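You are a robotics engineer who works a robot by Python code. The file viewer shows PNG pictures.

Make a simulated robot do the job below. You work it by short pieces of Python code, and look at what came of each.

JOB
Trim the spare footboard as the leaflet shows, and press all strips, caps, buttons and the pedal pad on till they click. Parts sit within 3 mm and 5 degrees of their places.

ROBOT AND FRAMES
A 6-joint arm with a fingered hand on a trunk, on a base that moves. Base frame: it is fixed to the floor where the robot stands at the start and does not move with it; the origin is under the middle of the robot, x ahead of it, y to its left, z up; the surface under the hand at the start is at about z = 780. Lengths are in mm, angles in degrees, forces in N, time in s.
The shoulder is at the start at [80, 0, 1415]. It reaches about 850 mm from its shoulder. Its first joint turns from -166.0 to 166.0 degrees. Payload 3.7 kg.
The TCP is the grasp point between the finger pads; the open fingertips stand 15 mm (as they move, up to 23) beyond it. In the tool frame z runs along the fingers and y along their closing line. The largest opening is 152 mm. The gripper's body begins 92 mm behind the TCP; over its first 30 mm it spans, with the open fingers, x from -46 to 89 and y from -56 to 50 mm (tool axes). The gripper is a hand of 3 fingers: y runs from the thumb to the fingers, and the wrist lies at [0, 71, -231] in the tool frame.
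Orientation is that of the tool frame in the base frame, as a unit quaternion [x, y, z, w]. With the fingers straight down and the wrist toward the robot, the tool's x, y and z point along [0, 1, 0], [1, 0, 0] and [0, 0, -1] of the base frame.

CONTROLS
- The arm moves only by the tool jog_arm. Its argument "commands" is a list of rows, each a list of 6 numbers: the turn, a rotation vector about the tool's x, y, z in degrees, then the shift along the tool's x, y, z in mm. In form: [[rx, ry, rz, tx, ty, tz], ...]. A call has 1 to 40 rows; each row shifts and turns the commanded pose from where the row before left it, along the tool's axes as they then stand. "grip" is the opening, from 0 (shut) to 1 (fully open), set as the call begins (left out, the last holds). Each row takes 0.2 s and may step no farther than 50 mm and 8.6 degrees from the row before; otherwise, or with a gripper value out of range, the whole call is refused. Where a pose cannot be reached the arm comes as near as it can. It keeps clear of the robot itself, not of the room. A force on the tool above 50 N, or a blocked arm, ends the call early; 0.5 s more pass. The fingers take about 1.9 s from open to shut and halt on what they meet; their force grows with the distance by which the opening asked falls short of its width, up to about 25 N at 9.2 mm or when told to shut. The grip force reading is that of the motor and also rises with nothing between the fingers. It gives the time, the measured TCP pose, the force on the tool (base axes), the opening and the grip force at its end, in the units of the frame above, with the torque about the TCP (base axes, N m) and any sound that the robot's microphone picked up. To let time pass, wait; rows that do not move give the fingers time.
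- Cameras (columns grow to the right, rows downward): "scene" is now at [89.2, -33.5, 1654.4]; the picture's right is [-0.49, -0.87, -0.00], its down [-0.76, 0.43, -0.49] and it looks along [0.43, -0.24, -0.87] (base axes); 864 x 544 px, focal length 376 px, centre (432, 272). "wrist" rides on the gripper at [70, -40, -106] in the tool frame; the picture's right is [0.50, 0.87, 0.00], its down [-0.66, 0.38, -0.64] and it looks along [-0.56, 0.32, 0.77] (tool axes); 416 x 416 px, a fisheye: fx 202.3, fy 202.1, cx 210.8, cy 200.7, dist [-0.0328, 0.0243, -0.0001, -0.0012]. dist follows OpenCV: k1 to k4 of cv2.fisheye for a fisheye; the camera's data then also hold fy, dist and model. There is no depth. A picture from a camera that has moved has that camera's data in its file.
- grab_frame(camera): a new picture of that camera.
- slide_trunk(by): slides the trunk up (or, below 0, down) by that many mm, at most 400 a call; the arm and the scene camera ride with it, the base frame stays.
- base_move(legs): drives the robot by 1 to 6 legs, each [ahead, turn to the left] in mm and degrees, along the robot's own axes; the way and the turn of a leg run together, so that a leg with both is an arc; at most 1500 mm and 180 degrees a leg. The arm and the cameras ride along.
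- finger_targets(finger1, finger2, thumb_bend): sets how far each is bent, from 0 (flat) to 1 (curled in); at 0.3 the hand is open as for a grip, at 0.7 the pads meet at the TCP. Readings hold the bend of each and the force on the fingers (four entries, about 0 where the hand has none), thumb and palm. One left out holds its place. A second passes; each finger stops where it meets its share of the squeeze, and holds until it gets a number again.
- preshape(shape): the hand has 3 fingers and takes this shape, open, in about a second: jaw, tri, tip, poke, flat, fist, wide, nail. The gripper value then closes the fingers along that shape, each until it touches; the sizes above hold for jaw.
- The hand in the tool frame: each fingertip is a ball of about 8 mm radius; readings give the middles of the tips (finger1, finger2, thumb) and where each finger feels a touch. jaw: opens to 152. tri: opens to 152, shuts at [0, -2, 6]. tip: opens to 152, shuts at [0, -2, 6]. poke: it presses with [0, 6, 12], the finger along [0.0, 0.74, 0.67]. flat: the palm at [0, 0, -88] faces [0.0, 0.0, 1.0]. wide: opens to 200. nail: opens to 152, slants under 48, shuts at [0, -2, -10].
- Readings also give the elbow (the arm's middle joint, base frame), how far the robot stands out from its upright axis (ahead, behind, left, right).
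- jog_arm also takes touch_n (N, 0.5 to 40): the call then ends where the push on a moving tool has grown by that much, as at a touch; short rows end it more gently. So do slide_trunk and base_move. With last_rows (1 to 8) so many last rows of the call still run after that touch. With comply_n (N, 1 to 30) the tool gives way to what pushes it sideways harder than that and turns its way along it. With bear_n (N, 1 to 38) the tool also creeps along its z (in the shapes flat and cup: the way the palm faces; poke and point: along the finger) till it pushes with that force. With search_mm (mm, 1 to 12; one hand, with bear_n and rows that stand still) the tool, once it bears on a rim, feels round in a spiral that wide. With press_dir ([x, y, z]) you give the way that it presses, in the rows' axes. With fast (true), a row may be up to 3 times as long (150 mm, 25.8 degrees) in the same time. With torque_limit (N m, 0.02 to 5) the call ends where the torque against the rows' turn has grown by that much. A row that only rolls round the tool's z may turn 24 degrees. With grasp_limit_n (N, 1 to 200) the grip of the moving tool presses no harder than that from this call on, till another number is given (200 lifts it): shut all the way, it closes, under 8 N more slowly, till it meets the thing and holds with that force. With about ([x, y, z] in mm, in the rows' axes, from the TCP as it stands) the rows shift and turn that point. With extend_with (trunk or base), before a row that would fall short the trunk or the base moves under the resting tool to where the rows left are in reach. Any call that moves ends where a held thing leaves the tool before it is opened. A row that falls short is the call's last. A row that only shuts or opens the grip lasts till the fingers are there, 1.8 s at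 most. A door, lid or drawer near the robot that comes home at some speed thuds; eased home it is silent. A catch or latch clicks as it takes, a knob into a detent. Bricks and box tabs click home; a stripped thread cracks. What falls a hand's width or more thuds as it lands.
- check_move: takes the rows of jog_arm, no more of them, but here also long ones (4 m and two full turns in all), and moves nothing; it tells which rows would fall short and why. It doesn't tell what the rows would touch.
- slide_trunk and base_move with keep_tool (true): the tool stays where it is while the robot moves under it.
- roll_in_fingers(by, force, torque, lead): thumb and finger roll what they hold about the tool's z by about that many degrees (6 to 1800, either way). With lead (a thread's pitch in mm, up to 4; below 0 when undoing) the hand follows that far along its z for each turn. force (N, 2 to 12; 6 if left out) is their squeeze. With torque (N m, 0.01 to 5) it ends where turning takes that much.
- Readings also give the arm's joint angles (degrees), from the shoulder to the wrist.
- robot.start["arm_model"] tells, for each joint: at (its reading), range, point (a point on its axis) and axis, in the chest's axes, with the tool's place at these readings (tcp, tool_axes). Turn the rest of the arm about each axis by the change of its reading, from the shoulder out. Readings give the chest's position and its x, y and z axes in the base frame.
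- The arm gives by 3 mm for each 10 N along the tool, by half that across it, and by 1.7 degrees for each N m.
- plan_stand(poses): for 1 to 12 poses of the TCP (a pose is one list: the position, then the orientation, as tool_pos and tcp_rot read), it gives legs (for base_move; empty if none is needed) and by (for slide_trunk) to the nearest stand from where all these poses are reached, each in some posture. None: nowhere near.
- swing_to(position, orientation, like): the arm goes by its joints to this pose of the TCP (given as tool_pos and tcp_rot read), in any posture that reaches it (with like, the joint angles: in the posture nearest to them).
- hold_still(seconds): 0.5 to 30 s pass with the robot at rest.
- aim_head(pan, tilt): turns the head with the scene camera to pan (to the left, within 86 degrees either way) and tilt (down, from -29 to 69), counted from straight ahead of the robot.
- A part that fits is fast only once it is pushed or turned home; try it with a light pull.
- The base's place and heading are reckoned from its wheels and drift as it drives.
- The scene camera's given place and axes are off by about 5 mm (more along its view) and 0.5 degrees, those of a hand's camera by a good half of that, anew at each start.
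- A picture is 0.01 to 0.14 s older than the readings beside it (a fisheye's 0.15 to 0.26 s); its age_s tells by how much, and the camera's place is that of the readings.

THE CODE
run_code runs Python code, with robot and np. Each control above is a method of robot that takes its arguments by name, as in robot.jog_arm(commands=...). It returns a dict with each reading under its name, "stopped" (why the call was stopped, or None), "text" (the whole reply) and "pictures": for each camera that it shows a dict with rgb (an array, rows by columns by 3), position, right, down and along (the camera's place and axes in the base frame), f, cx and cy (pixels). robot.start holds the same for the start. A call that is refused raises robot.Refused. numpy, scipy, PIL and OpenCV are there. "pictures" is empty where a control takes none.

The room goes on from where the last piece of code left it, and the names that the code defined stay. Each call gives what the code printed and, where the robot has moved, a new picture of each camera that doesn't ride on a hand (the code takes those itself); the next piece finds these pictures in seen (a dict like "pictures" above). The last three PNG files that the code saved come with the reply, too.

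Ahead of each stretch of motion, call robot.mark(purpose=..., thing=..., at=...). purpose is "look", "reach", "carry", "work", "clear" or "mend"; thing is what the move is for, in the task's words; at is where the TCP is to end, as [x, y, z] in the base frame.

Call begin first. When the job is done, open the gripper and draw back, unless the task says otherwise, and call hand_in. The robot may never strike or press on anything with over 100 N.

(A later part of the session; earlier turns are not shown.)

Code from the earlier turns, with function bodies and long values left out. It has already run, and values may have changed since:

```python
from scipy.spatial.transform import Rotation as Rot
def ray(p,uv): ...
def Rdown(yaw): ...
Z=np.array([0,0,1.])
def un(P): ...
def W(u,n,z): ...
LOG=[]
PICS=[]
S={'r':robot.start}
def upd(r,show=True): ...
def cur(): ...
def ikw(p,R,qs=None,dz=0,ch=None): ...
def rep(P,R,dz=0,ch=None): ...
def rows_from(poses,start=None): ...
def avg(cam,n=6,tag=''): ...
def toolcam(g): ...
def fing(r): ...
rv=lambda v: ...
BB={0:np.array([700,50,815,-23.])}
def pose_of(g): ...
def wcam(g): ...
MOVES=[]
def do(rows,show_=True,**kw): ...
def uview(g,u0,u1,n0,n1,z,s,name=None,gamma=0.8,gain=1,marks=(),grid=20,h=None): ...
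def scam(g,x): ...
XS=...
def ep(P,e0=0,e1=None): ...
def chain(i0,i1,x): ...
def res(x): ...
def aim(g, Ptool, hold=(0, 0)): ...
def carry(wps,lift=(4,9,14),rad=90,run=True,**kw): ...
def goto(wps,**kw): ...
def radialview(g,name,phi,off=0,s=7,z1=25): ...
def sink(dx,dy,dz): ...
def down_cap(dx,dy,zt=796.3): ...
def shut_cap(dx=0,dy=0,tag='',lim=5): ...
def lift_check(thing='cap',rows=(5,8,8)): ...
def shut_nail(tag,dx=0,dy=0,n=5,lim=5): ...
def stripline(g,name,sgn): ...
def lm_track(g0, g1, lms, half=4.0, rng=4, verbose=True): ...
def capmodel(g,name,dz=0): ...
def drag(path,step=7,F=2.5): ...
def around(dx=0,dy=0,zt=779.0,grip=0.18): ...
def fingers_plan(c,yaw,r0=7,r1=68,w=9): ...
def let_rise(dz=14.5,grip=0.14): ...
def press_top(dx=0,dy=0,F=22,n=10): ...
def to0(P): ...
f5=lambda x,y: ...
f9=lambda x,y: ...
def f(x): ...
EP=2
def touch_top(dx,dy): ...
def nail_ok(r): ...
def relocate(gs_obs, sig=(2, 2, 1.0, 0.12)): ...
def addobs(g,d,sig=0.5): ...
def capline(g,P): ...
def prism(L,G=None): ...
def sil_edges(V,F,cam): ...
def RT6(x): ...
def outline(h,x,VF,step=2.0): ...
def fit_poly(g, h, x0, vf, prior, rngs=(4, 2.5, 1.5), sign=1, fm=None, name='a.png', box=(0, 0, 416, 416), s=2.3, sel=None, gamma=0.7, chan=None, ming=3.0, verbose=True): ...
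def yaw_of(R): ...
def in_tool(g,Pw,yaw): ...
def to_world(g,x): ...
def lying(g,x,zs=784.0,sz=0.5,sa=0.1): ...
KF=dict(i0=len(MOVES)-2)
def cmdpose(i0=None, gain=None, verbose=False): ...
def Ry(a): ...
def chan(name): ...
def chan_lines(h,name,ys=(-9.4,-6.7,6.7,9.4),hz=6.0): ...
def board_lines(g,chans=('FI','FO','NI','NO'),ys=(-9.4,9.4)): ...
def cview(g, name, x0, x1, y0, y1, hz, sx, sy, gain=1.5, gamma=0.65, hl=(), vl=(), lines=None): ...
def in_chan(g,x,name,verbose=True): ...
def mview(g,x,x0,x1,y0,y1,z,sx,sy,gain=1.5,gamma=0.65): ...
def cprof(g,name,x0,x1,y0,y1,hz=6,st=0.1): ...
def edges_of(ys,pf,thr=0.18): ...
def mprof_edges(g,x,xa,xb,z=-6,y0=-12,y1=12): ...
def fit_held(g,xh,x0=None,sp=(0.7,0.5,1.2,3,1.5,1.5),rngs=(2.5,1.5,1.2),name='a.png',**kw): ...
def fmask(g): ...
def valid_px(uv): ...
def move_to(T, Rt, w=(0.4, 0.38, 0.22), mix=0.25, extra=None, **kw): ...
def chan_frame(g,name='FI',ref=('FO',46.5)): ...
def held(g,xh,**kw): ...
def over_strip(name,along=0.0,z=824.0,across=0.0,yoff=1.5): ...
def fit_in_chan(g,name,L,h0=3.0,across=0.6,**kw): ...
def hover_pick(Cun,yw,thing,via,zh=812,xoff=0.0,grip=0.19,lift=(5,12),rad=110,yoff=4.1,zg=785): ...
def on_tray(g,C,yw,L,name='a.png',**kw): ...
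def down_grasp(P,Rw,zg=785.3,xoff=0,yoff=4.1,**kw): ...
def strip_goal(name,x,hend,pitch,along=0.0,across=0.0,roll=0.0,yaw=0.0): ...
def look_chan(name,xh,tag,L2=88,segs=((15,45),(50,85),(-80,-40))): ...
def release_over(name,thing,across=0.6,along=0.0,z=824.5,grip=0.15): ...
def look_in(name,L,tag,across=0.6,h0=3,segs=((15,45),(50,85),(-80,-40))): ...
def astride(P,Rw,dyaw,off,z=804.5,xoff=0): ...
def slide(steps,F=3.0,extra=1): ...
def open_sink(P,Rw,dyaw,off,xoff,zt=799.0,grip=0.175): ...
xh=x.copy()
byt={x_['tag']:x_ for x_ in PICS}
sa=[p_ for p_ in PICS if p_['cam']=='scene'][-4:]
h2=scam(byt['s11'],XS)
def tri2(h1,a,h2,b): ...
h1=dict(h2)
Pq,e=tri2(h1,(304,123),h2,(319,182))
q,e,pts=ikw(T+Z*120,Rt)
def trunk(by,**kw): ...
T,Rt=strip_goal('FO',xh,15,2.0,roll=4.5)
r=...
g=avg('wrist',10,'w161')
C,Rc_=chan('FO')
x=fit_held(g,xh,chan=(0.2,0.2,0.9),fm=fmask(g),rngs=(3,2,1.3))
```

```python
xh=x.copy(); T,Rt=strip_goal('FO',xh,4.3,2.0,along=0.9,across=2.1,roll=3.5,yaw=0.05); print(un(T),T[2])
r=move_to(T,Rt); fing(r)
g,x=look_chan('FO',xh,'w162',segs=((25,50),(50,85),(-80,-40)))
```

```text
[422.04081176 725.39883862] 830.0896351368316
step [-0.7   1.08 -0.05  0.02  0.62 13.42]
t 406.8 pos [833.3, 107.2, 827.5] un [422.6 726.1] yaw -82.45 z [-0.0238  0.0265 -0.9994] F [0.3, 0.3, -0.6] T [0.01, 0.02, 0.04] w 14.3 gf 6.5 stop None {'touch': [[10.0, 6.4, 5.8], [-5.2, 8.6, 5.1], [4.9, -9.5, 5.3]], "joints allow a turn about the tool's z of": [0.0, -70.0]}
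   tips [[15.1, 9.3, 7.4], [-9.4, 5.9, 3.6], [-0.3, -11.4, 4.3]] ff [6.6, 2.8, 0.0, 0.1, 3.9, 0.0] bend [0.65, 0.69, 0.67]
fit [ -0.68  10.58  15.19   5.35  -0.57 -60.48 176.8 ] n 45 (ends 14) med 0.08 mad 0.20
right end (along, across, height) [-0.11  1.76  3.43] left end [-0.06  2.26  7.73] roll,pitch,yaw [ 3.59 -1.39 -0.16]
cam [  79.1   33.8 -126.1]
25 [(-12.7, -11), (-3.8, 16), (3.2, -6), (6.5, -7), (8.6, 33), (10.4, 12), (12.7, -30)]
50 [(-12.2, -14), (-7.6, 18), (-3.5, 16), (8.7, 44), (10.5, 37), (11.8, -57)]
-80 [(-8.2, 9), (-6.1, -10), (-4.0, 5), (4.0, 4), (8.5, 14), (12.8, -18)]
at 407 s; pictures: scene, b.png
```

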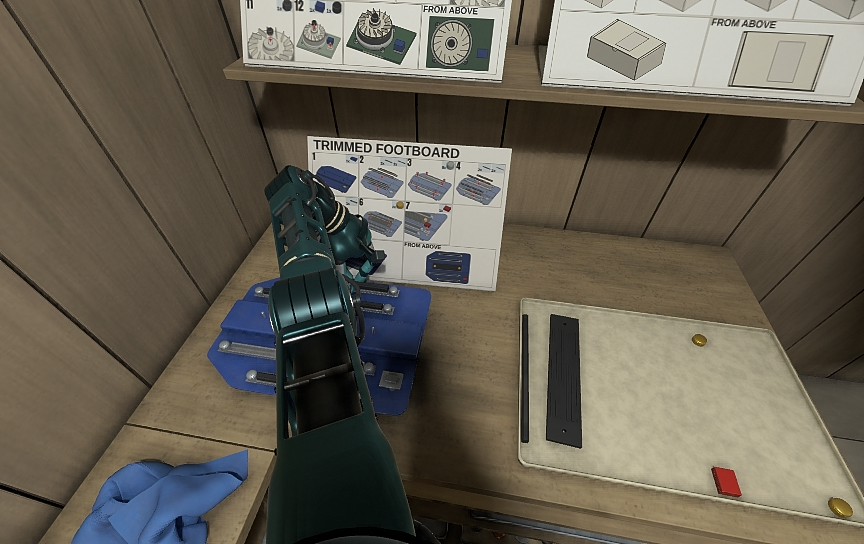

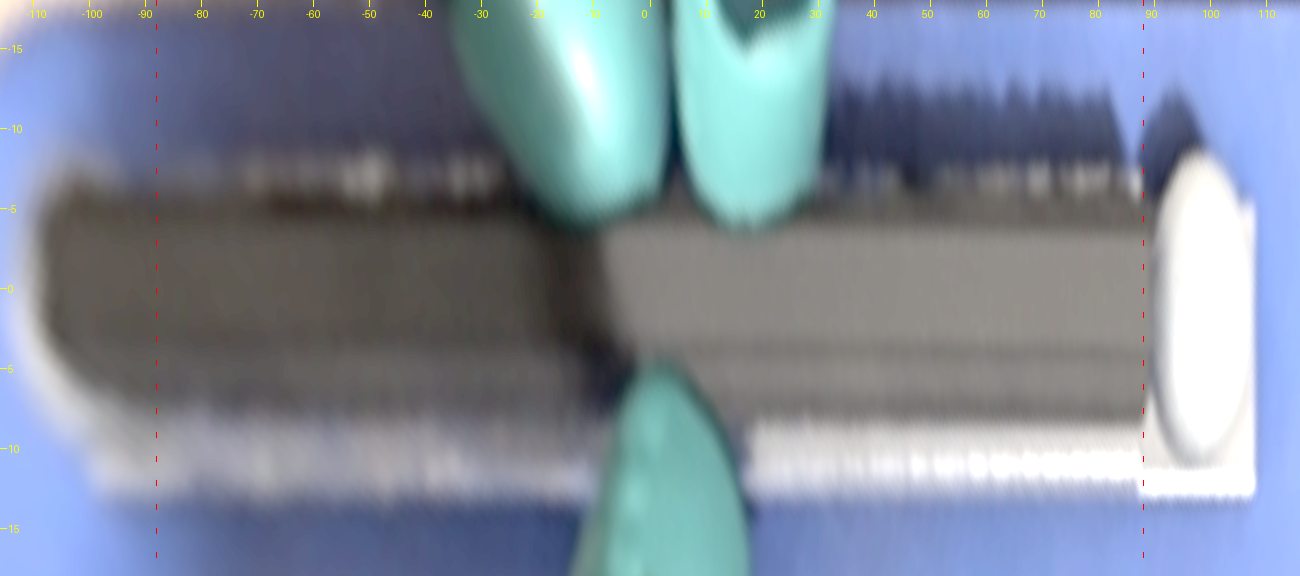

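```python
def level_bear(name,deg,dy=0.0,dx=0.0,dz=1.2,F=3):
    C,Rc_=chan(name); p,R=cur(); ax=R.T@Rc_[:,1]; d=R.T@(Rc_[:,1]*dy+Rc_[:,0]*dx-Z*dz)
    r=do([np.r_[ax*deg*0.5,d*0.5],np.r_[ax*deg*0.5,d*0.5]]+[[0]*6]*2,bear_n=F); fing(r); return r
C,Rc_=chan('FO'); print(Rc_.T@(cmdpose()[0]-cur()[0]))
r=level_bear('FO',1.3,dx=-0.2)
g,x=look_chan('FO',x,'w163',segs=((25,50),(50,85),(-80,-40)))
```

```text
[ 0.28931508  0.36948839 -1.29481757]
t 408.1 pos [834.3, 105.8, 827.3] un [421.7 727.6] yaw -82.44 z [-0.0205  0.0067 -0.9998] F [2.2, 0.5, 3.1] T [-0.03, -0.04, 0.02] w 14.3 gf 6.4 stop None {'mean force': [0.64, -0.33, 2.69], 'touch': [[10.2, 5.8, 5.4], [-4.6, 8.5, 6.4], [3.7, -10.5, 7.7]], "joints allow a turn about the tool's z of": [0.0, -70.0]}
   tips [[15.9, 9.2, 6.8], [-9.4, 5.9, 3.6], [-0.3, -11.4, 5.1]] ff [7.1, 4.4, 0.1, 0.0, 7.7, 0.0] bend [0.65, 0.69, 0.67]
fit [ -0.56  10.46  15.19   5.67  -0.93 -60.67 176.8 ] n 48 (ends 14) med 0.01 mad 0.09
right end (along, across, height) [1.35 0.09 3.93] left end [1.37 1.33 6.33] roll,pitch,yaw [ 4.34 -0.78 -0.4 ]
cam [  78.4   33.2 -126.8]
25 [(-13.5, -12), (-5.1, 17), (1.8, -7), (5.3, -7), (7.6, 34), (9.3, 13), (11.7, -31)]
50 [(-13.4, -16), (-9.0, 20), (-5.0, 16), (7.6, 45), (9.4, 39), (10.8, -58)]
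-80 [(-9.5, 12), (-7.1, -12), (-4.9, 5), (3.0, 4), (7.4, 11), (11.8, -17)]
at 408 s; pictures: scene, b.png
```

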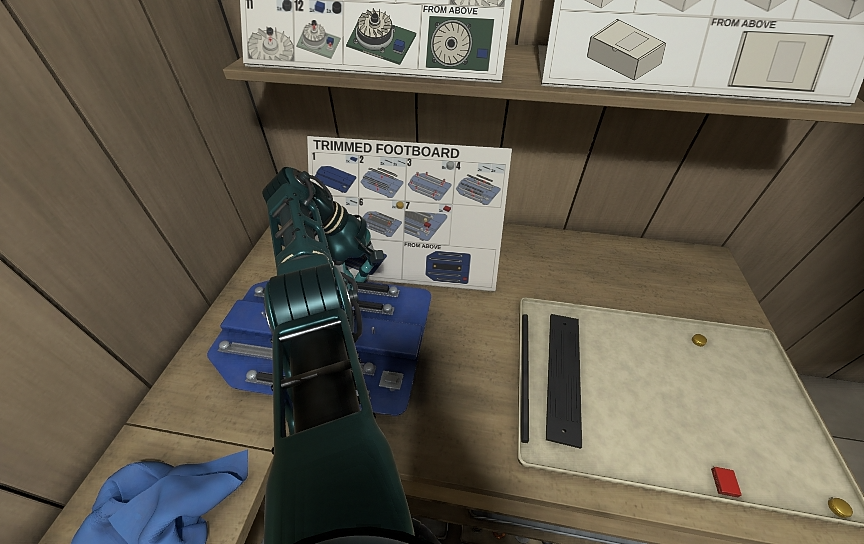

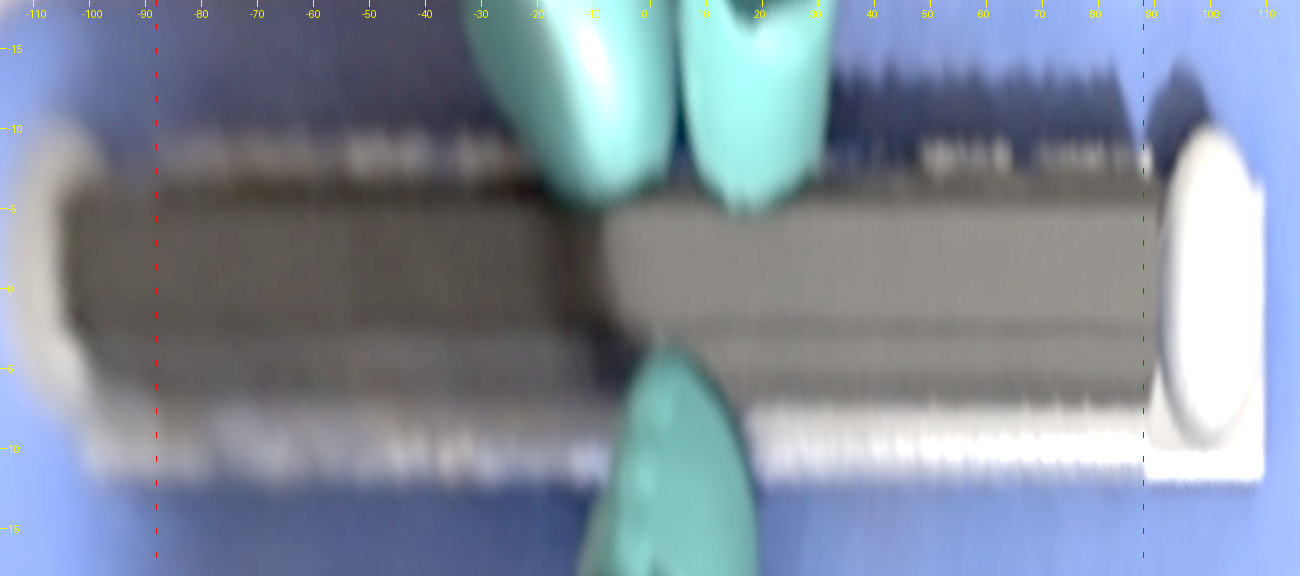

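```python
p,R=cur(); w_=R.T@(Rc_[:,1]*0.8+Rc_[:,2]*0.25)
r=do([np.r_[w_,0,0,0.2]]); fing(r)
g,x=look_chan('FO',x,'w164',segs=((25,50),(50,85),(-80,-40)))
```

```text
t 408.7 pos [834.4, 105.9, 827.4] un [421.9 727.6] yaw -82.54 z [-0.0272 -0.0138 -0.9995] F [4.8, -2.2, 3.3] T [-0.06, -0.08, -0.03] w 14.2 gf 5.3 stop None {'touch': [[9.7, 6.1, 6.2], [-5.2, 8.8, 9.5], [4.2, -9.1, 7.0]], "joints allow a turn about the tool's z of": [0.0, -70.0]}
   tips [[15.9, 9.2, 6.8], [-9.4, 5.9, 3.6], [0.2, -12.2, 4.2]] ff [6.7, 6.6, 0.0, 0.1, 7.0, 0.0] bend [0.65, 0.69, 0.67]
fit [ -0.69  10.58  15.19   5.62  -1.53 -60.58 176.8 ] n 46 (ends 13) med 0.06 mad 0.14
right end (along, across, height) [ 1.66 -0.03  3.59] left end [1.66 0.4  4.39] roll,pitch,yaw [ 4.36 -0.26 -0.14]
cam [  76.4   33.1 -127.1]
25 [(-13.6, -12), (-5.1, 17), (1.7, -7), (5.1, -7), (7.4, 33), (9.1, 13), (11.3, -32)]
50 [(-13.5, -16), (-9.1, 18), (-5.0, 16), (7.4, 44), (9.2, 37), (10.6, -58)]
-80 [(-9.5, 12), (-7.2, -12), (-5.1, 4), (7.1, 11), (11.5, -18)]
at 409 s; pictures: scene, b.png
```

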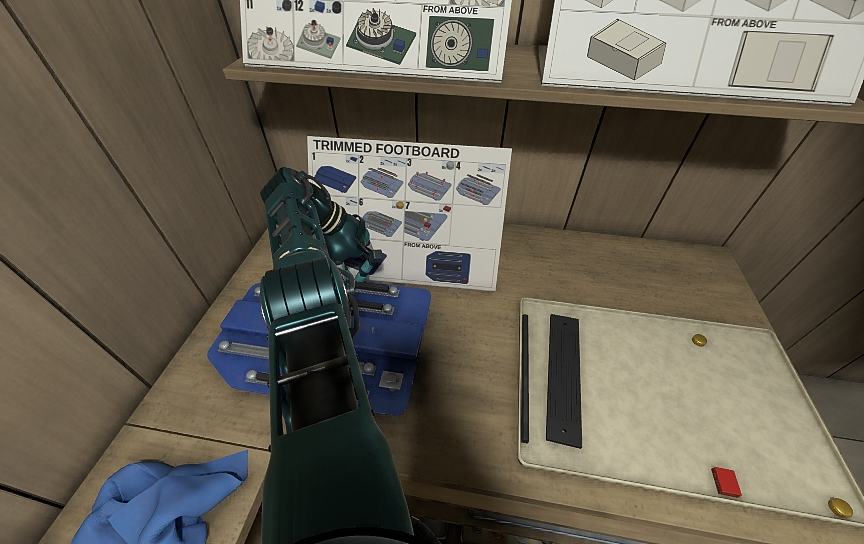

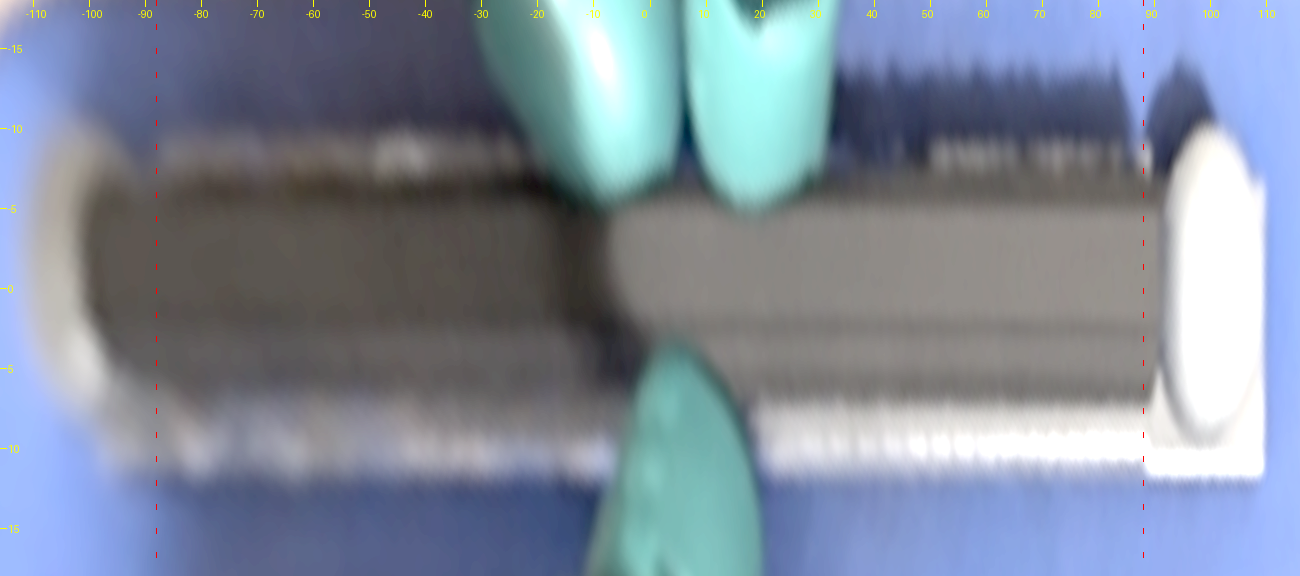

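```python
def release_tip(name,thing,dyaw,off,across=0.8,along=0.0,z=841.0,grip=0.175):
    C,Rc_=chan(name); T=C+Rc_[:,0]*along+Rc_[:,1]*(across+off); T[2]=z; Rt=Rdown(BB[EP][3]+dyaw)
    robot.mark(purpose='work',thing=thing,at=[float(T[0].round()),float(T[1].round()),834])
    pc,Rc=cmdpose(); p,R=cur(); p0=np.r_[p[:2],pc[2]]; p1=np.r_[p[:2],z-5.5]; p2=T*0.5+p*0.5; p2[2]=z
    v=np.degrees(Rot.from_matrix(Rt@Rc.T).as_rotvec()); print('cmd-actual',(Rc_.T@(pc-p)).round(1))
    r=do(rows_from([(p0,Rc),(p1,rv(v*0.4)@Rc),(p2,rv(v*0.8)@Rc),(T,Rt)],start=(pc,Rc)),grip=grip); fing(r); return r
r=release_tip('FO','short rubber strip',-59.7,-1.9,across=1.0,along=2)
g,x=look_in('FO',176.8,'w165',across=1,segs=((25,50),(50,85),(-80,-40)))
```

```text
cmd-actual [-0.5  1.7  2.3]
t 409.8 pos [833.5, 116.8, 843.4] un [431.6 722.6] yaw -81.98 z [ 0.0017  0.0041 -1.    ] F [0.2, 0.3, 0.4] T [-0.01, -0.02, 0.02] w 27.5 gf 0.0 stop None {"joints allow a turn about the tool's z of": [0.0, -70.0]}
   tips [[18.2, 11.6, 6.3], [-18.5, 11.3, 6.3], [0.3, -21.6, 5.7]] ff [0.1, 0.0, 0.0, 0.0, 0.1, 0.0] bend [0.63, 0.62, 0.63]
fit [ 1.960e+00  7.000e-01  3.134e+01  1.000e-01  3.100e-01 -5.981e+01
  1.768e+02] n 64 (ends 17) med 0.04 mad 0.20
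right end (along, across, height) [0.96 1.95 3.87] left end [0.96 1.96 3.72] roll,pitch,yaw [ 0.05  0.05 -0.  ]
cam [  69.5   39.3 -140.3]
25 [(-10.6, -16), (-8.0, 7), (-4.0, 14), (6.1, -8), (8.4, 36), (10.0, 20), (11.7, -34)]
50 [(-10.6, -18), (-8.0, 21), (-3.8, 15), (8.4, 43), (10.2, 42), (11.7, -63)]
-80 [(-8.5, 15), (-5.9, -13), (-3.7, 4), (8.6, 11), (12.8, -19)]
at 410 s; pictures: scene, b.png
```

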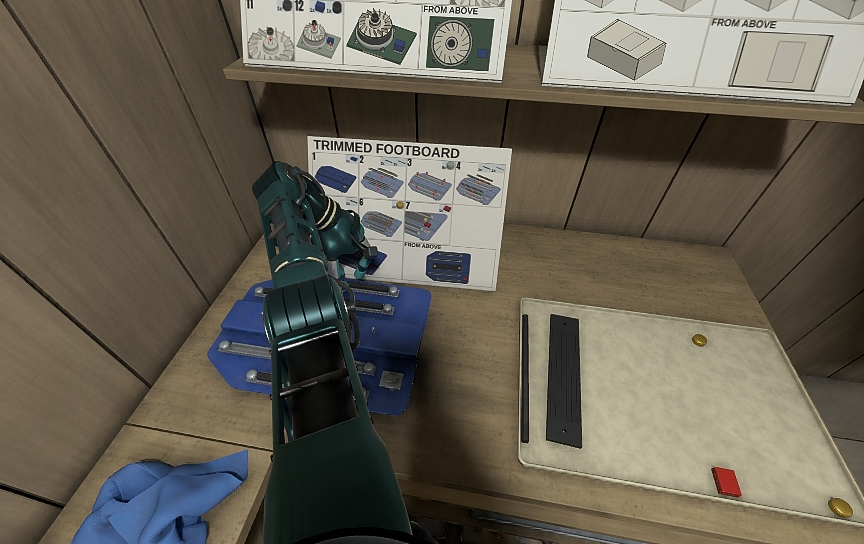

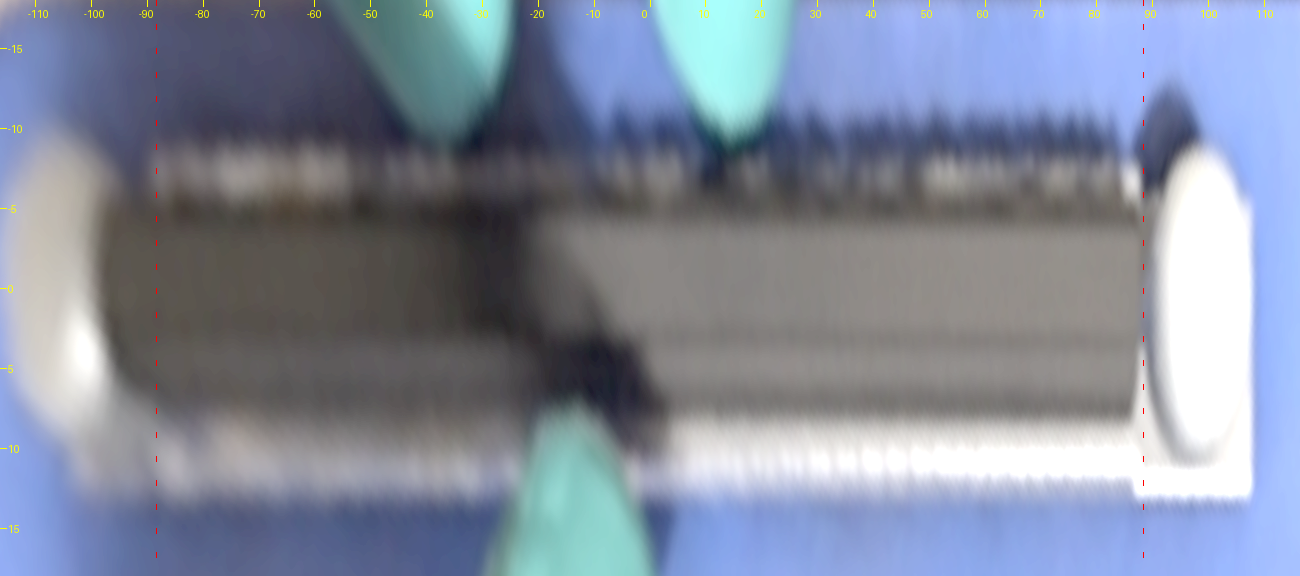

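```python
r=press_top(0,0,F=24,n=10)
g,x=look_in('FO',176.8,'w166',across=1.5,h0=1,segs=((25,50),(50,85),(-80,-40)))
```

```text
t 412.8 pos [834.6, 117.4, 837.1] un [432.5 723.4] yaw -81.85 z [ 1.610e-02 -9.000e-04 -9.999e-01] F [-2.6, 0.3, 24.1] T [-0.04, 0.09, 0.01] w 0.0 gf 5.1 stop None {'mean force': [-0.28, 0.84, 16.2], 'touch': [None, None, [2.6, -4.1, 11.3]], "joints allow a turn about the tool's z of": [0.0, -70.0], 'heard': 'snap'}
   tips [[7.2, 3.2, 8.1], [-5.6, 4.4, 5.7], [0.1, -6.6, 6.3]] ff [0.1, 0.0, 0.0, 0.0, 25.0, 0.0] bend [0.7, 0.7, 0.7]
fit [  1.05   1.64  28.81  -1.13   0.55 -59.72 176.8 ] n 53 (ends 15) med 0.01 mad 0.19
right end (along, across, height) [-0.57  0.58  0.62] left end [-0.57  0.41 -0.03] roll,pitch,yaw [-0.31  0.21  0.06]
cam [  69.5   40.1 -133.6]
25 [(-10.5, -15), (-8.5, 13), (-6.7, -10), (-4.7, 15), (5.4, -9), (7.9, 39), (9.6, 19), (11.2, -31), (12.5, -25)]
50 [(-10.5, -18), (-8.4, 22), (-6.5, -16), (-4.6, 15), (7.9, 47), (9.7, 48), (11.1, -67), (12.6, -24)]
-80 [(-8.8, 12), (-6.4, -12), (8.2, 9), (9.8, 12), (12.6, -21)]
at 413 s; pictures: scene, b.png
```

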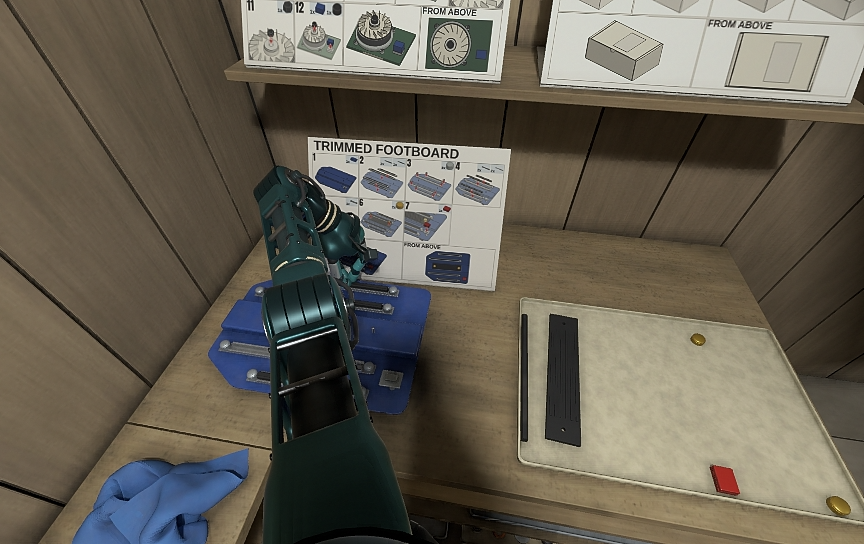

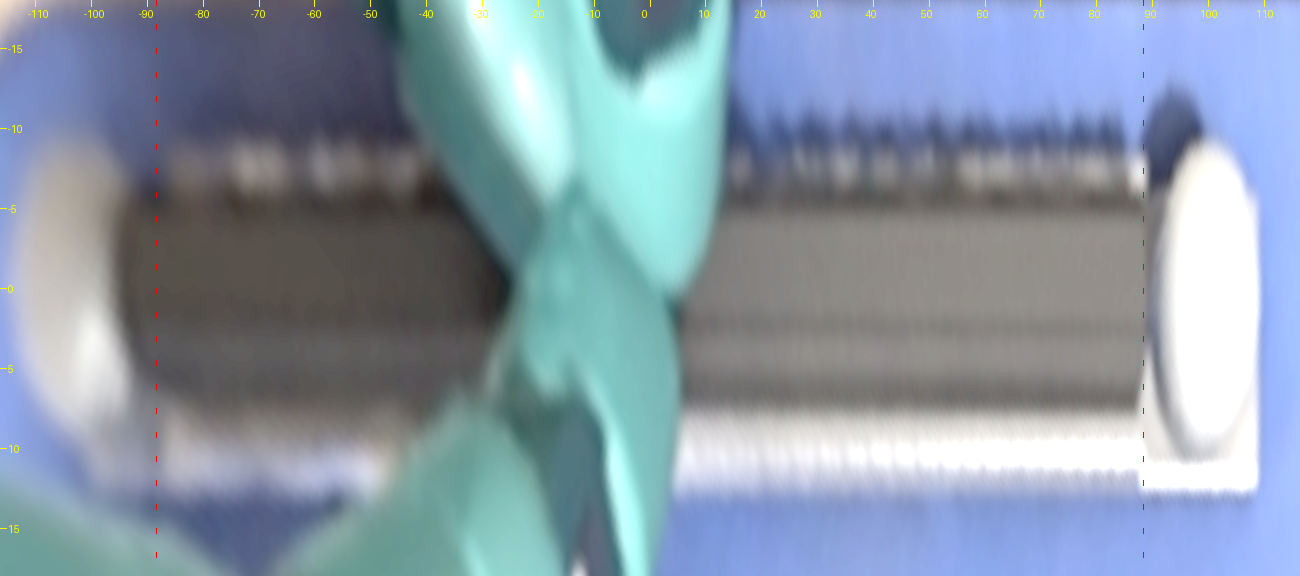

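```python
robot.mark(purpose='clear',thing='short rubber strip',at=[834,117,931])
r=trunk(112); print(r['chest position'])
gs=avg('scene',8,'s13'); h=scam(gs,XS); uview(gs,-100,90,420,790,793,2.6,'b.png',h=h,gamma=0.7)
ys=-112.9; C1=W(53.5,595,784); Rs_=Rdown(ys); T=C1+Rs_[:,1]*2.6; T[2]=829
r=goto([(W(230,668,890),Rdown(-95)),(T+Z*25,Rs_),(T,Rs_)],rad=90,run=False)
```

```text
t 414.6 pos [832.9, 118.2, 932.6] un [432.6 721.5] yaw -81.98 z [ 0.0017  0.0041 -1.    ] F [-0.2, 0.6, 0.1] T [0.03, -0.02, 0.02] w 0.0 gf 12.2 stop None {}
[163.4, 72.3, 1266.0]
max err 0.0 J6min -112 J7 -117..-98 J4min 43 elbow zmin 967 (n 350)
[[413, 716, 929], [381, 708, 922], [342, 698, 914], [303, 687, 905], [265, 676, 897], [227, 664, 889], [190, 650, 882], [153, 635, 874], [116, 620, 866], [79, 605, 856], [57, 595, 843], [56, 595, 829]]
at 415 s; pictures: scene, b.png
```

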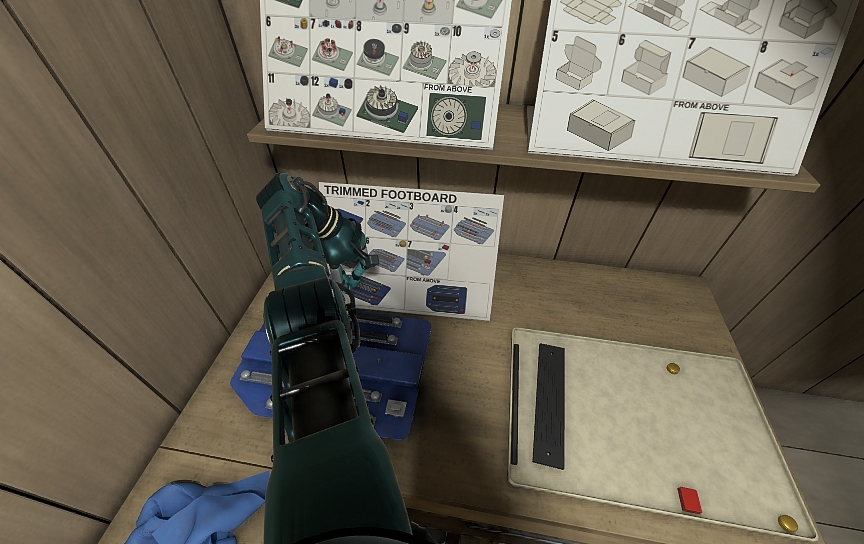

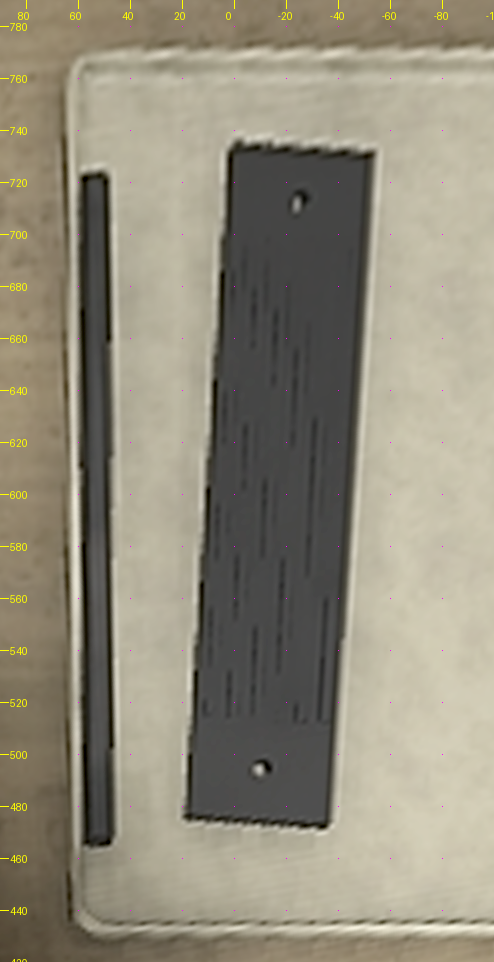

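```python
robot.mark(purpose='reach',thing='long rubber strip',at=[float(T[0].round()),float(T[1].round()),807])
r=goto([(W(230,668,888),Rdown(-95)),(T+Z*22,Rs_),(T,Rs_)],rad=90,grip=0.08)
g=avg('wrist',6,'w167'); x,P,Rw=on_tray(g,C1,ys,257.3,sel=lambda Pm,uv:True)
uview(g,-10,90,540,680,793,7,'b.png',gamma=0.7,grid=10)
```

```text
max err 0.0 J6min -112 J7 -117..-98 J4min 43 elbow zmin 967 (n 350)
[[413, 716, 928], [381, 708, 921], [343, 698, 913], [304, 688, 904], [266, 676, 896], [228, 664, 888], [191, 651, 880], [154, 636, 872], [117, 621, 864], [81, 606, 854], [57, 596, 843], [56, 595, 829]]
t 417.4 pos [571.0, -182.2, 829.6] un [ 54.  596.9] yaw -112.60 z [-8.0e-04 -3.9e-03 -1.0e+00] F [-0.1, 0.5, -0.7] T [0.0, -0.02, -0.01] w 11.5 gf 0.0 stop None {"joints allow a turn about the tool's z of": [10.0, -60.0]}
   tips [[12.1, 7.4, 6.3], [-11.8, 8.1, 6.3], [0.2, -15.0, 5.8]] ff [0.0, 0.1, 0.0, 0.0, 0.0, 0.1] bend [0.67, 0.67, 0.67]
fit [ 4.0000e-02 -5.0000e-02  4.6960e+01 -2.9000e-01  7.0000e-02 -1.9000e-01
  2.5677e+02] n 151 (ends 19) med 0.05 mad 0.25
world [ 54.3 596.7] 783.3 yaw -112.48
at 417 s; pictures: scene, a.png, b.png
```

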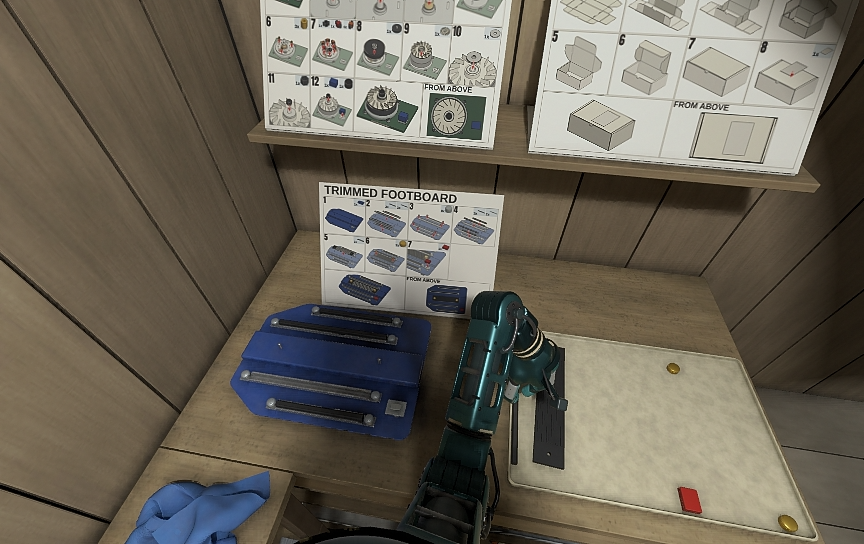

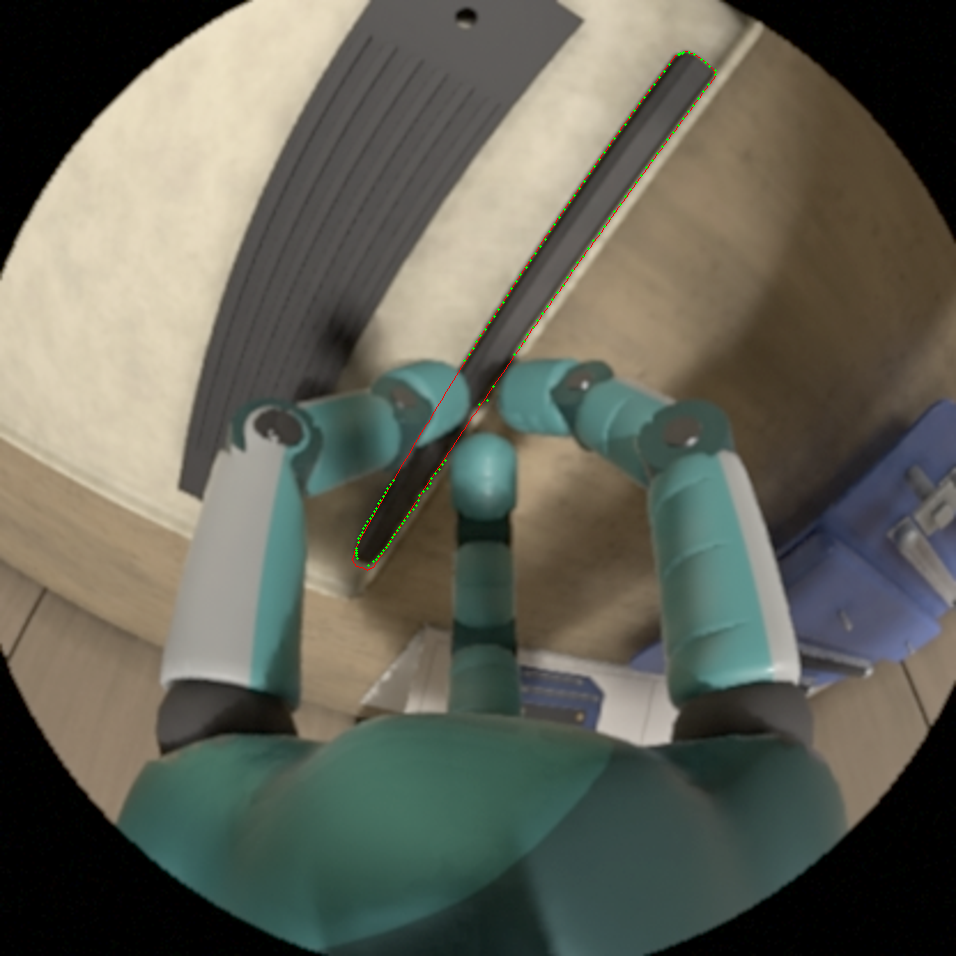

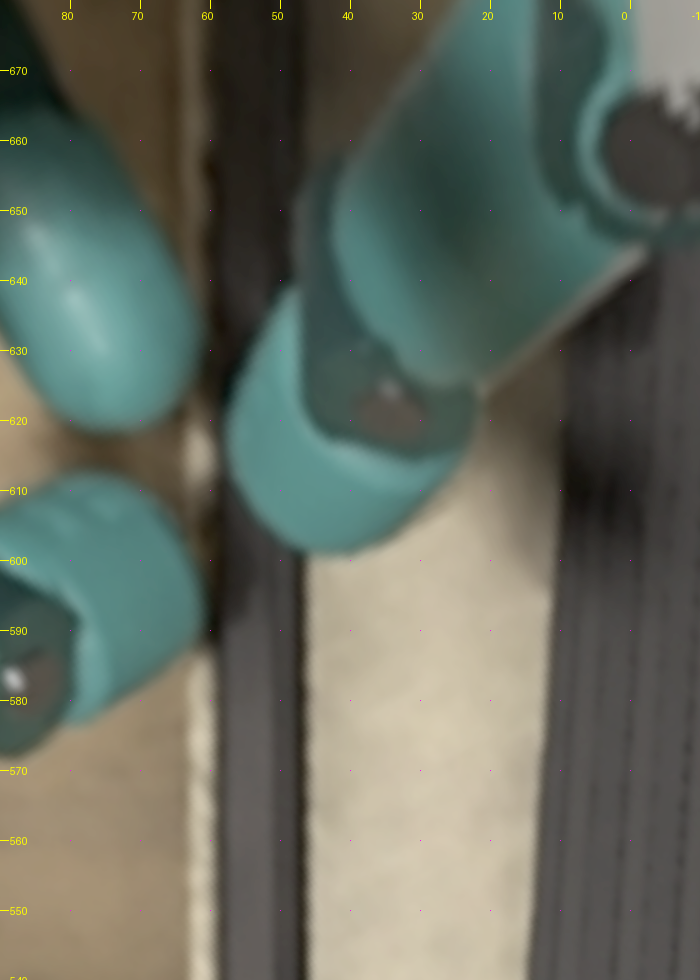

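```python
r=astride(P,Rw,0,3.0,z=805.3,xoff=3)
p,R=cur(); print((Rw.T@(p-P)).round(1))
if r['wrist_force'][2]>0.8 and abs((Rw.T@(p-P))[1]-3)<2.5:
    robot.mark(purpose='work',thing='long rubber strip',at=[float(v) for v in W(37,618,807).round(0)])
    pc,_=cmdpose(); DU=37.3-un(pc*0.6+p*0.4)[0]; print(DU)
    r=slide([(DU*a,24*b) for a,b in ((0.13,0),(0.17,0.08),(0.2,0.22),(0.2,0.28),(0.18,0.26),(0.12,0.16))],F=4,extra=0)
g=avg('wrist',6,'w168'); p,_=cur(); x,P,Rw=on_tray(g,W(un(p)[0]-2.5,un(p)[1]-3,784),yaw_of(Rw),257.2,rngs=(7,4,2.5,1.5))
p,R=pose_of(g); print('hand in strip frame',(Rw.T@(p-P)).round(1), [(Rw.T@(p+R@np.array(t)-P)).round(1).tolist() for t in r['fingertips']])
uview(g,-10,90,530,680,793,6,'b.png',gamma=0.7,grid=10)
```

```text
t 418.4 pos [570.8, -177.9, 810.7] un [ 57.9 595.1] yaw -112.60 z [ 0.0043 -0.009  -1.    ] F [0.4, 0.8, 1.9] T [0.02, -0.05, 0.03] w 12.1 gf 0.0 stop None {'touch': [None, [-12.7, 4.6, 15.5], None], "joints allow a turn about the tool's z of": [20.0, -60.0]}
   tips [[12.1, 7.4, 6.3], [-11.8, 8.1, 6.3], [0.2, -15.0, 5.8]] ff [0.2, 3.0, 0.1, 0.0, 0.0, 0.0] bend [0.67, 0.67, 0.67]
[  1.6   3.7 -27.4]
-20.386022033285926
t 420.0 pos [583.3, -203.8, 806.5] un [ 38.9 616.7] yaw -112.60 z [-0.0043 -0.0012 -1.    ] F [-1.4, 0.7, 2.0] T [0.01, 0.04, -0.05] w 12.5 gf 0.1 stop None {'touch': [[12.3, 2.2, 11.4], [-12.3, 1.4, 11.6], [0.1, -9.3, 11.1]], "joints allow a turn about the tool's z of": [30.0, -60.0]}
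   tips [[13.0, 7.9, 5.9], [-13.8, 7.3, 5.5], [0.2, -15.0, 5.8]] ff [1.0, 0.7, 0.1, 0.0, 1.0, 0.0] bend [0.66, 0.67, 0.67]
fit [ 6.6300e+00 -3.4700e+00  2.2540e+01 -1.7000e-01 -1.5000e-01  9.8000e-01
  2.5724e+02] n 156 (ends 20) med 0.02 mad 0.18
world [ 34.8 609.7] 783.8 yaw -113.61
hand in strip frame [ -6.6   3.6 -22.5] [[6.5, 11.3, -16.6], [-20.3, 11.2, -16.9], [-6.7, -11.4, -16.8]]
at 420 s; pictures: scene, a.png, b.png
```

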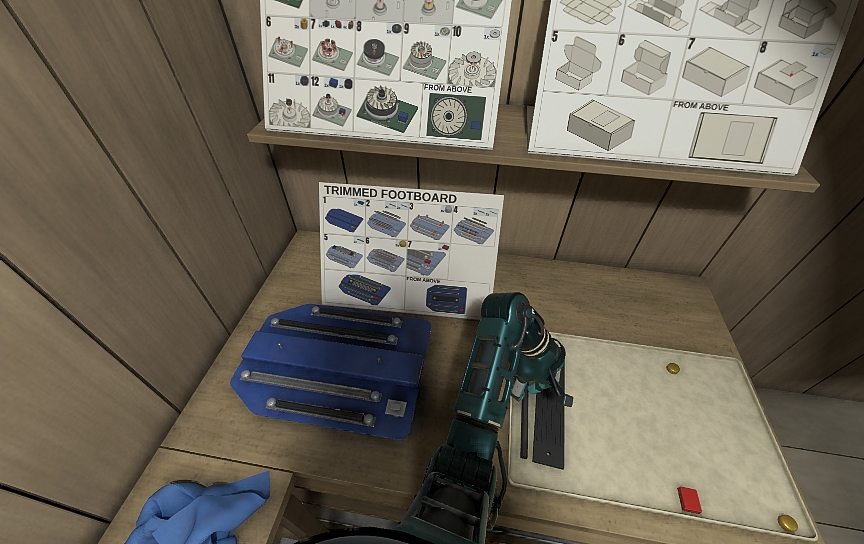

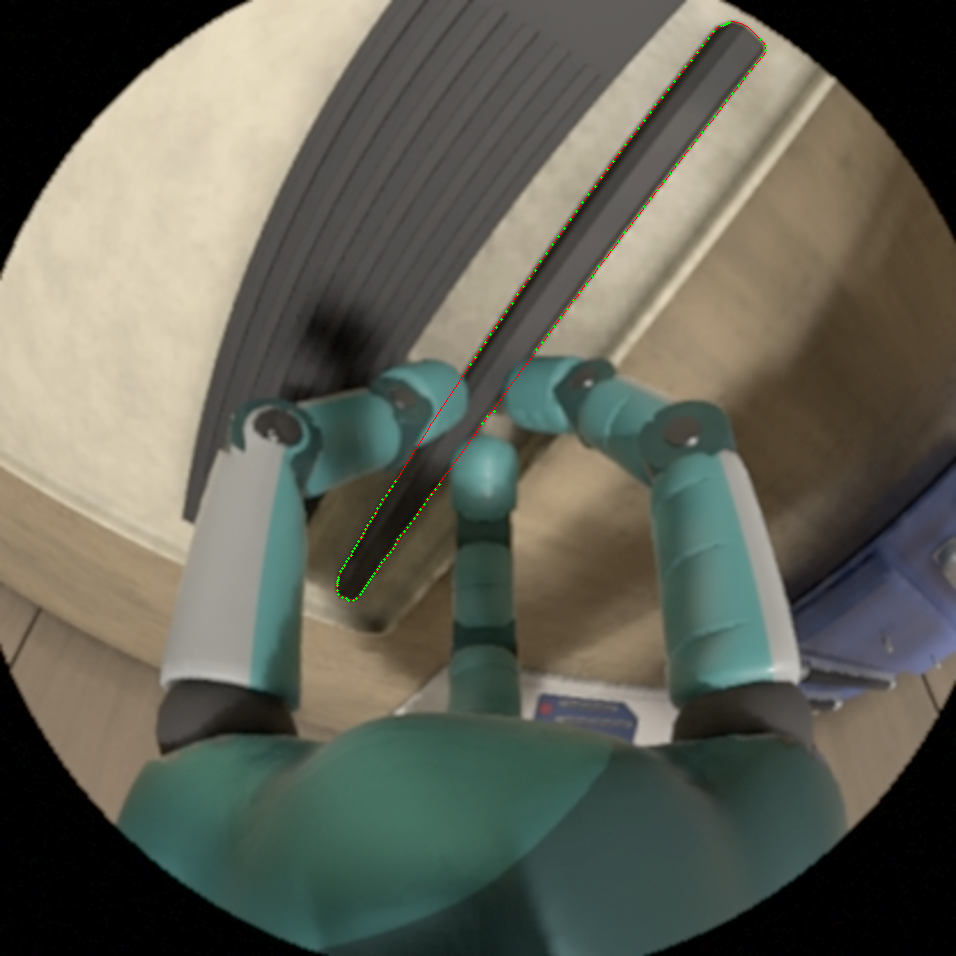

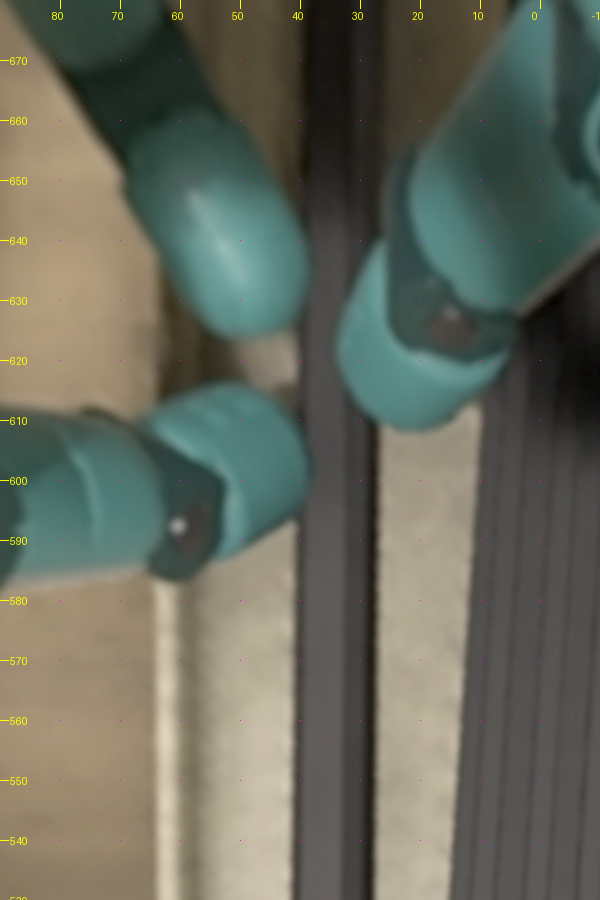

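```python
robot.mark(purpose='reach',thing='long rubber strip',at=[float(v) for v in W(40,610,800).round(0)])
r=open_sink(P,Rw,0,5.6,0.5,zt=798.3,grip=0.145)
g=avg('wrist',6,'w169'); x,P,Rw=on_tray(g,P,yaw_of(Rw),257.2)
p,R=pose_of(g); print('hand in strip frame',(Rw.T@(p-P)).round(1), [(Rw.T@(p+R@np.array(t)-P)).round(1).tolist() for t in r['fingertips']])
```

```text
t 421.1 pos [576.3, -200.4, 799.8] un [ 39.3 608.9] yaw -113.65 z [-4.e-04 -2.e-03 -1.e+00] F [-1.4, -0.3, 1.0] T [0.03, 0.01, 0.01] w 22.1 gf 0.1 stop None {'touch': [[15.3, 10.1, 15.9], None, None], "joints allow a turn about the tool's z of": [30.0, -60.0]}
   tips [[17.6, 9.9, 6.5], [-17.0, 10.1, 6.3], [-0.1, -19.1, 6.0]] ff [1.3, 0.1, 0.0, 0.1, 0.0, 0.0] bend [0.64, 0.64, 0.64]
fit [ 9.0000e-02 -4.6000e+00  1.6430e+01 -1.9000e-01  7.0000e-02 -1.3000e-01
  2.5674e+02] n 170 (ends 24) med 0.02 mad 0.20
world [ 34.6 608.8] 783.2 yaw -113.54
hand in strip frame [ -0.1   4.7 -16.4] [[17.5, 14.6, -9.9], [-17.1, 14.7, -10.1], [-0.1, -14.5, -10.5]]
at 421 s; pictures: scene, a.png
```

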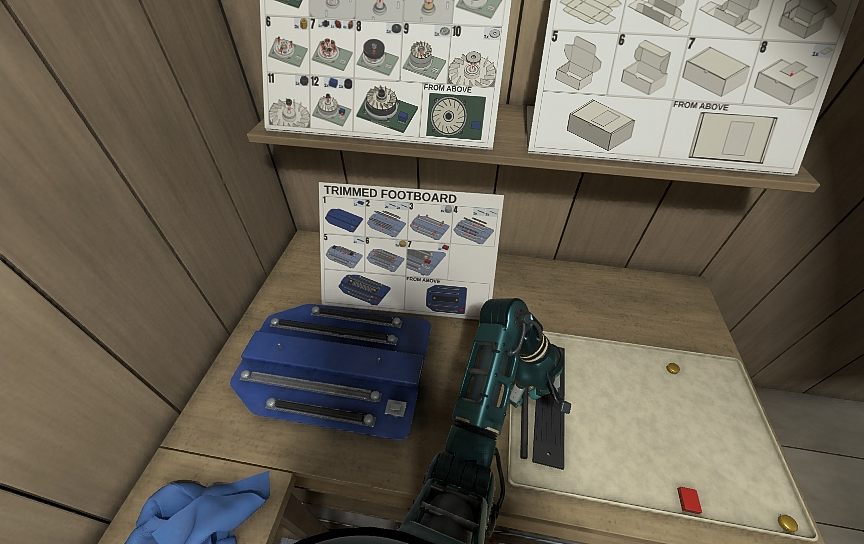

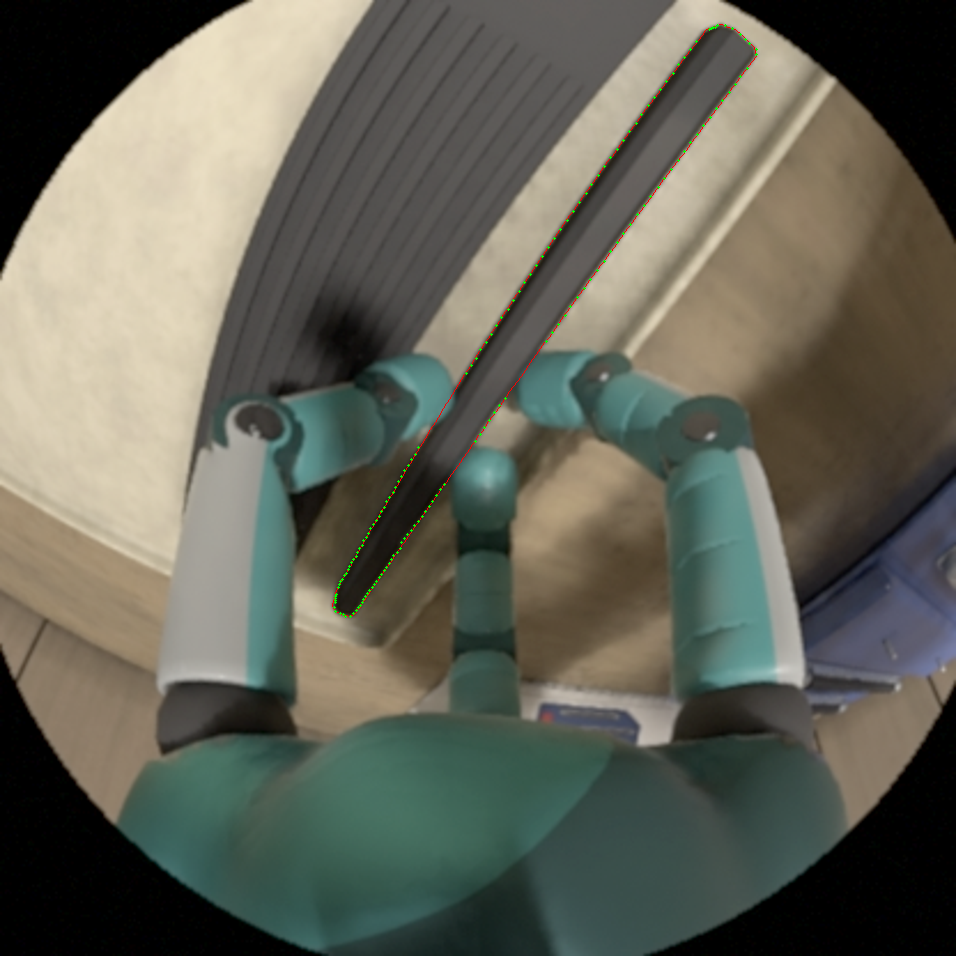

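```python
r=do([[0,0,0,0,0,0.3],[0]*6,[0]*6],grip=0,grasp_limit_n=6); fing(r)
g=avg('wrist',6,'w170')
xh=fit_poly(g,toolcam(g),np.r_[in_tool(g,P,yaw_of(Rw)),257.2],lambda x:prism(x[6]),lambda x:np.r_[(lying(g,x)*[0.5,0.02,0.2]),(x[6]-257.2)/0.2],fm=fmask(g),name=None)
T,Rt=strip_goal('NI',xh,4,0); print(un(T),T[2],yaw_of(Rt))
if all(t is not None for t in r.get('touch',[None])):
    robot.mark(purpose='carry',thing='long rubber strip',at=[float(v) for v in T.round(0)])
    r=do([[0,0,0,0,0,-4],[0,0,0,0,0,-10],[0,0,0,0,0,-12]]); fing(r)
    g=avg('wrist',10,'w171')
    x=fit_poly(g,toolcam(g),xh,lambda x:prism(x[6]),lambda x:np.r_[(x[:6]-xh[:6])/[1,1,1.5,10,3,3],(x[6]-257.2)/0.05],fm=fmask(g),rngs=(5,3,1.5))
    mview(g,x,-20,140,-12,12,-6,8,18,gain=1.8,gamma=1.0).save('b.png')
```

```text
t 422.4 pos [577.1, -199.6, 798.7] un [ 40.4 609.3] yaw -113.54 z [ 0.0031 -0.0047 -1.    ] F [0.9, -0.7, 2.6] T [-0.02, 0.04, 0.05] w 16.5 gf 6.0 stop None {'mean force': [1.64, 0.14, 3.26], 'touch': [None, [-8.9, -0.4, 6.9], [0.9, -15.5, 10.4]], "joints allow a turn about the tool's z of": [30.0, -60.0]}
   tips [[12.2, 8.1, 4.7], [-9.3, 4.5, 6.0], [-0.5, -19.7, 6.7]] ff [0.0, 4.2, 0.0, 0.0, 5.8, 0.0] bend [0.67, 0.69, 0.65]
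fit [ 7.5000e-01 -7.3900e+00  1.5820e+01 -1.6000e-01  6.9000e-01  2.7000e-01
  2.5719e+02] n 167 (ends 21) med 0.01 mad 0.08
[471.32863479 530.04249441] 827.3931030224398 -21.943041999775218
at 422 s; pictures: scene
```

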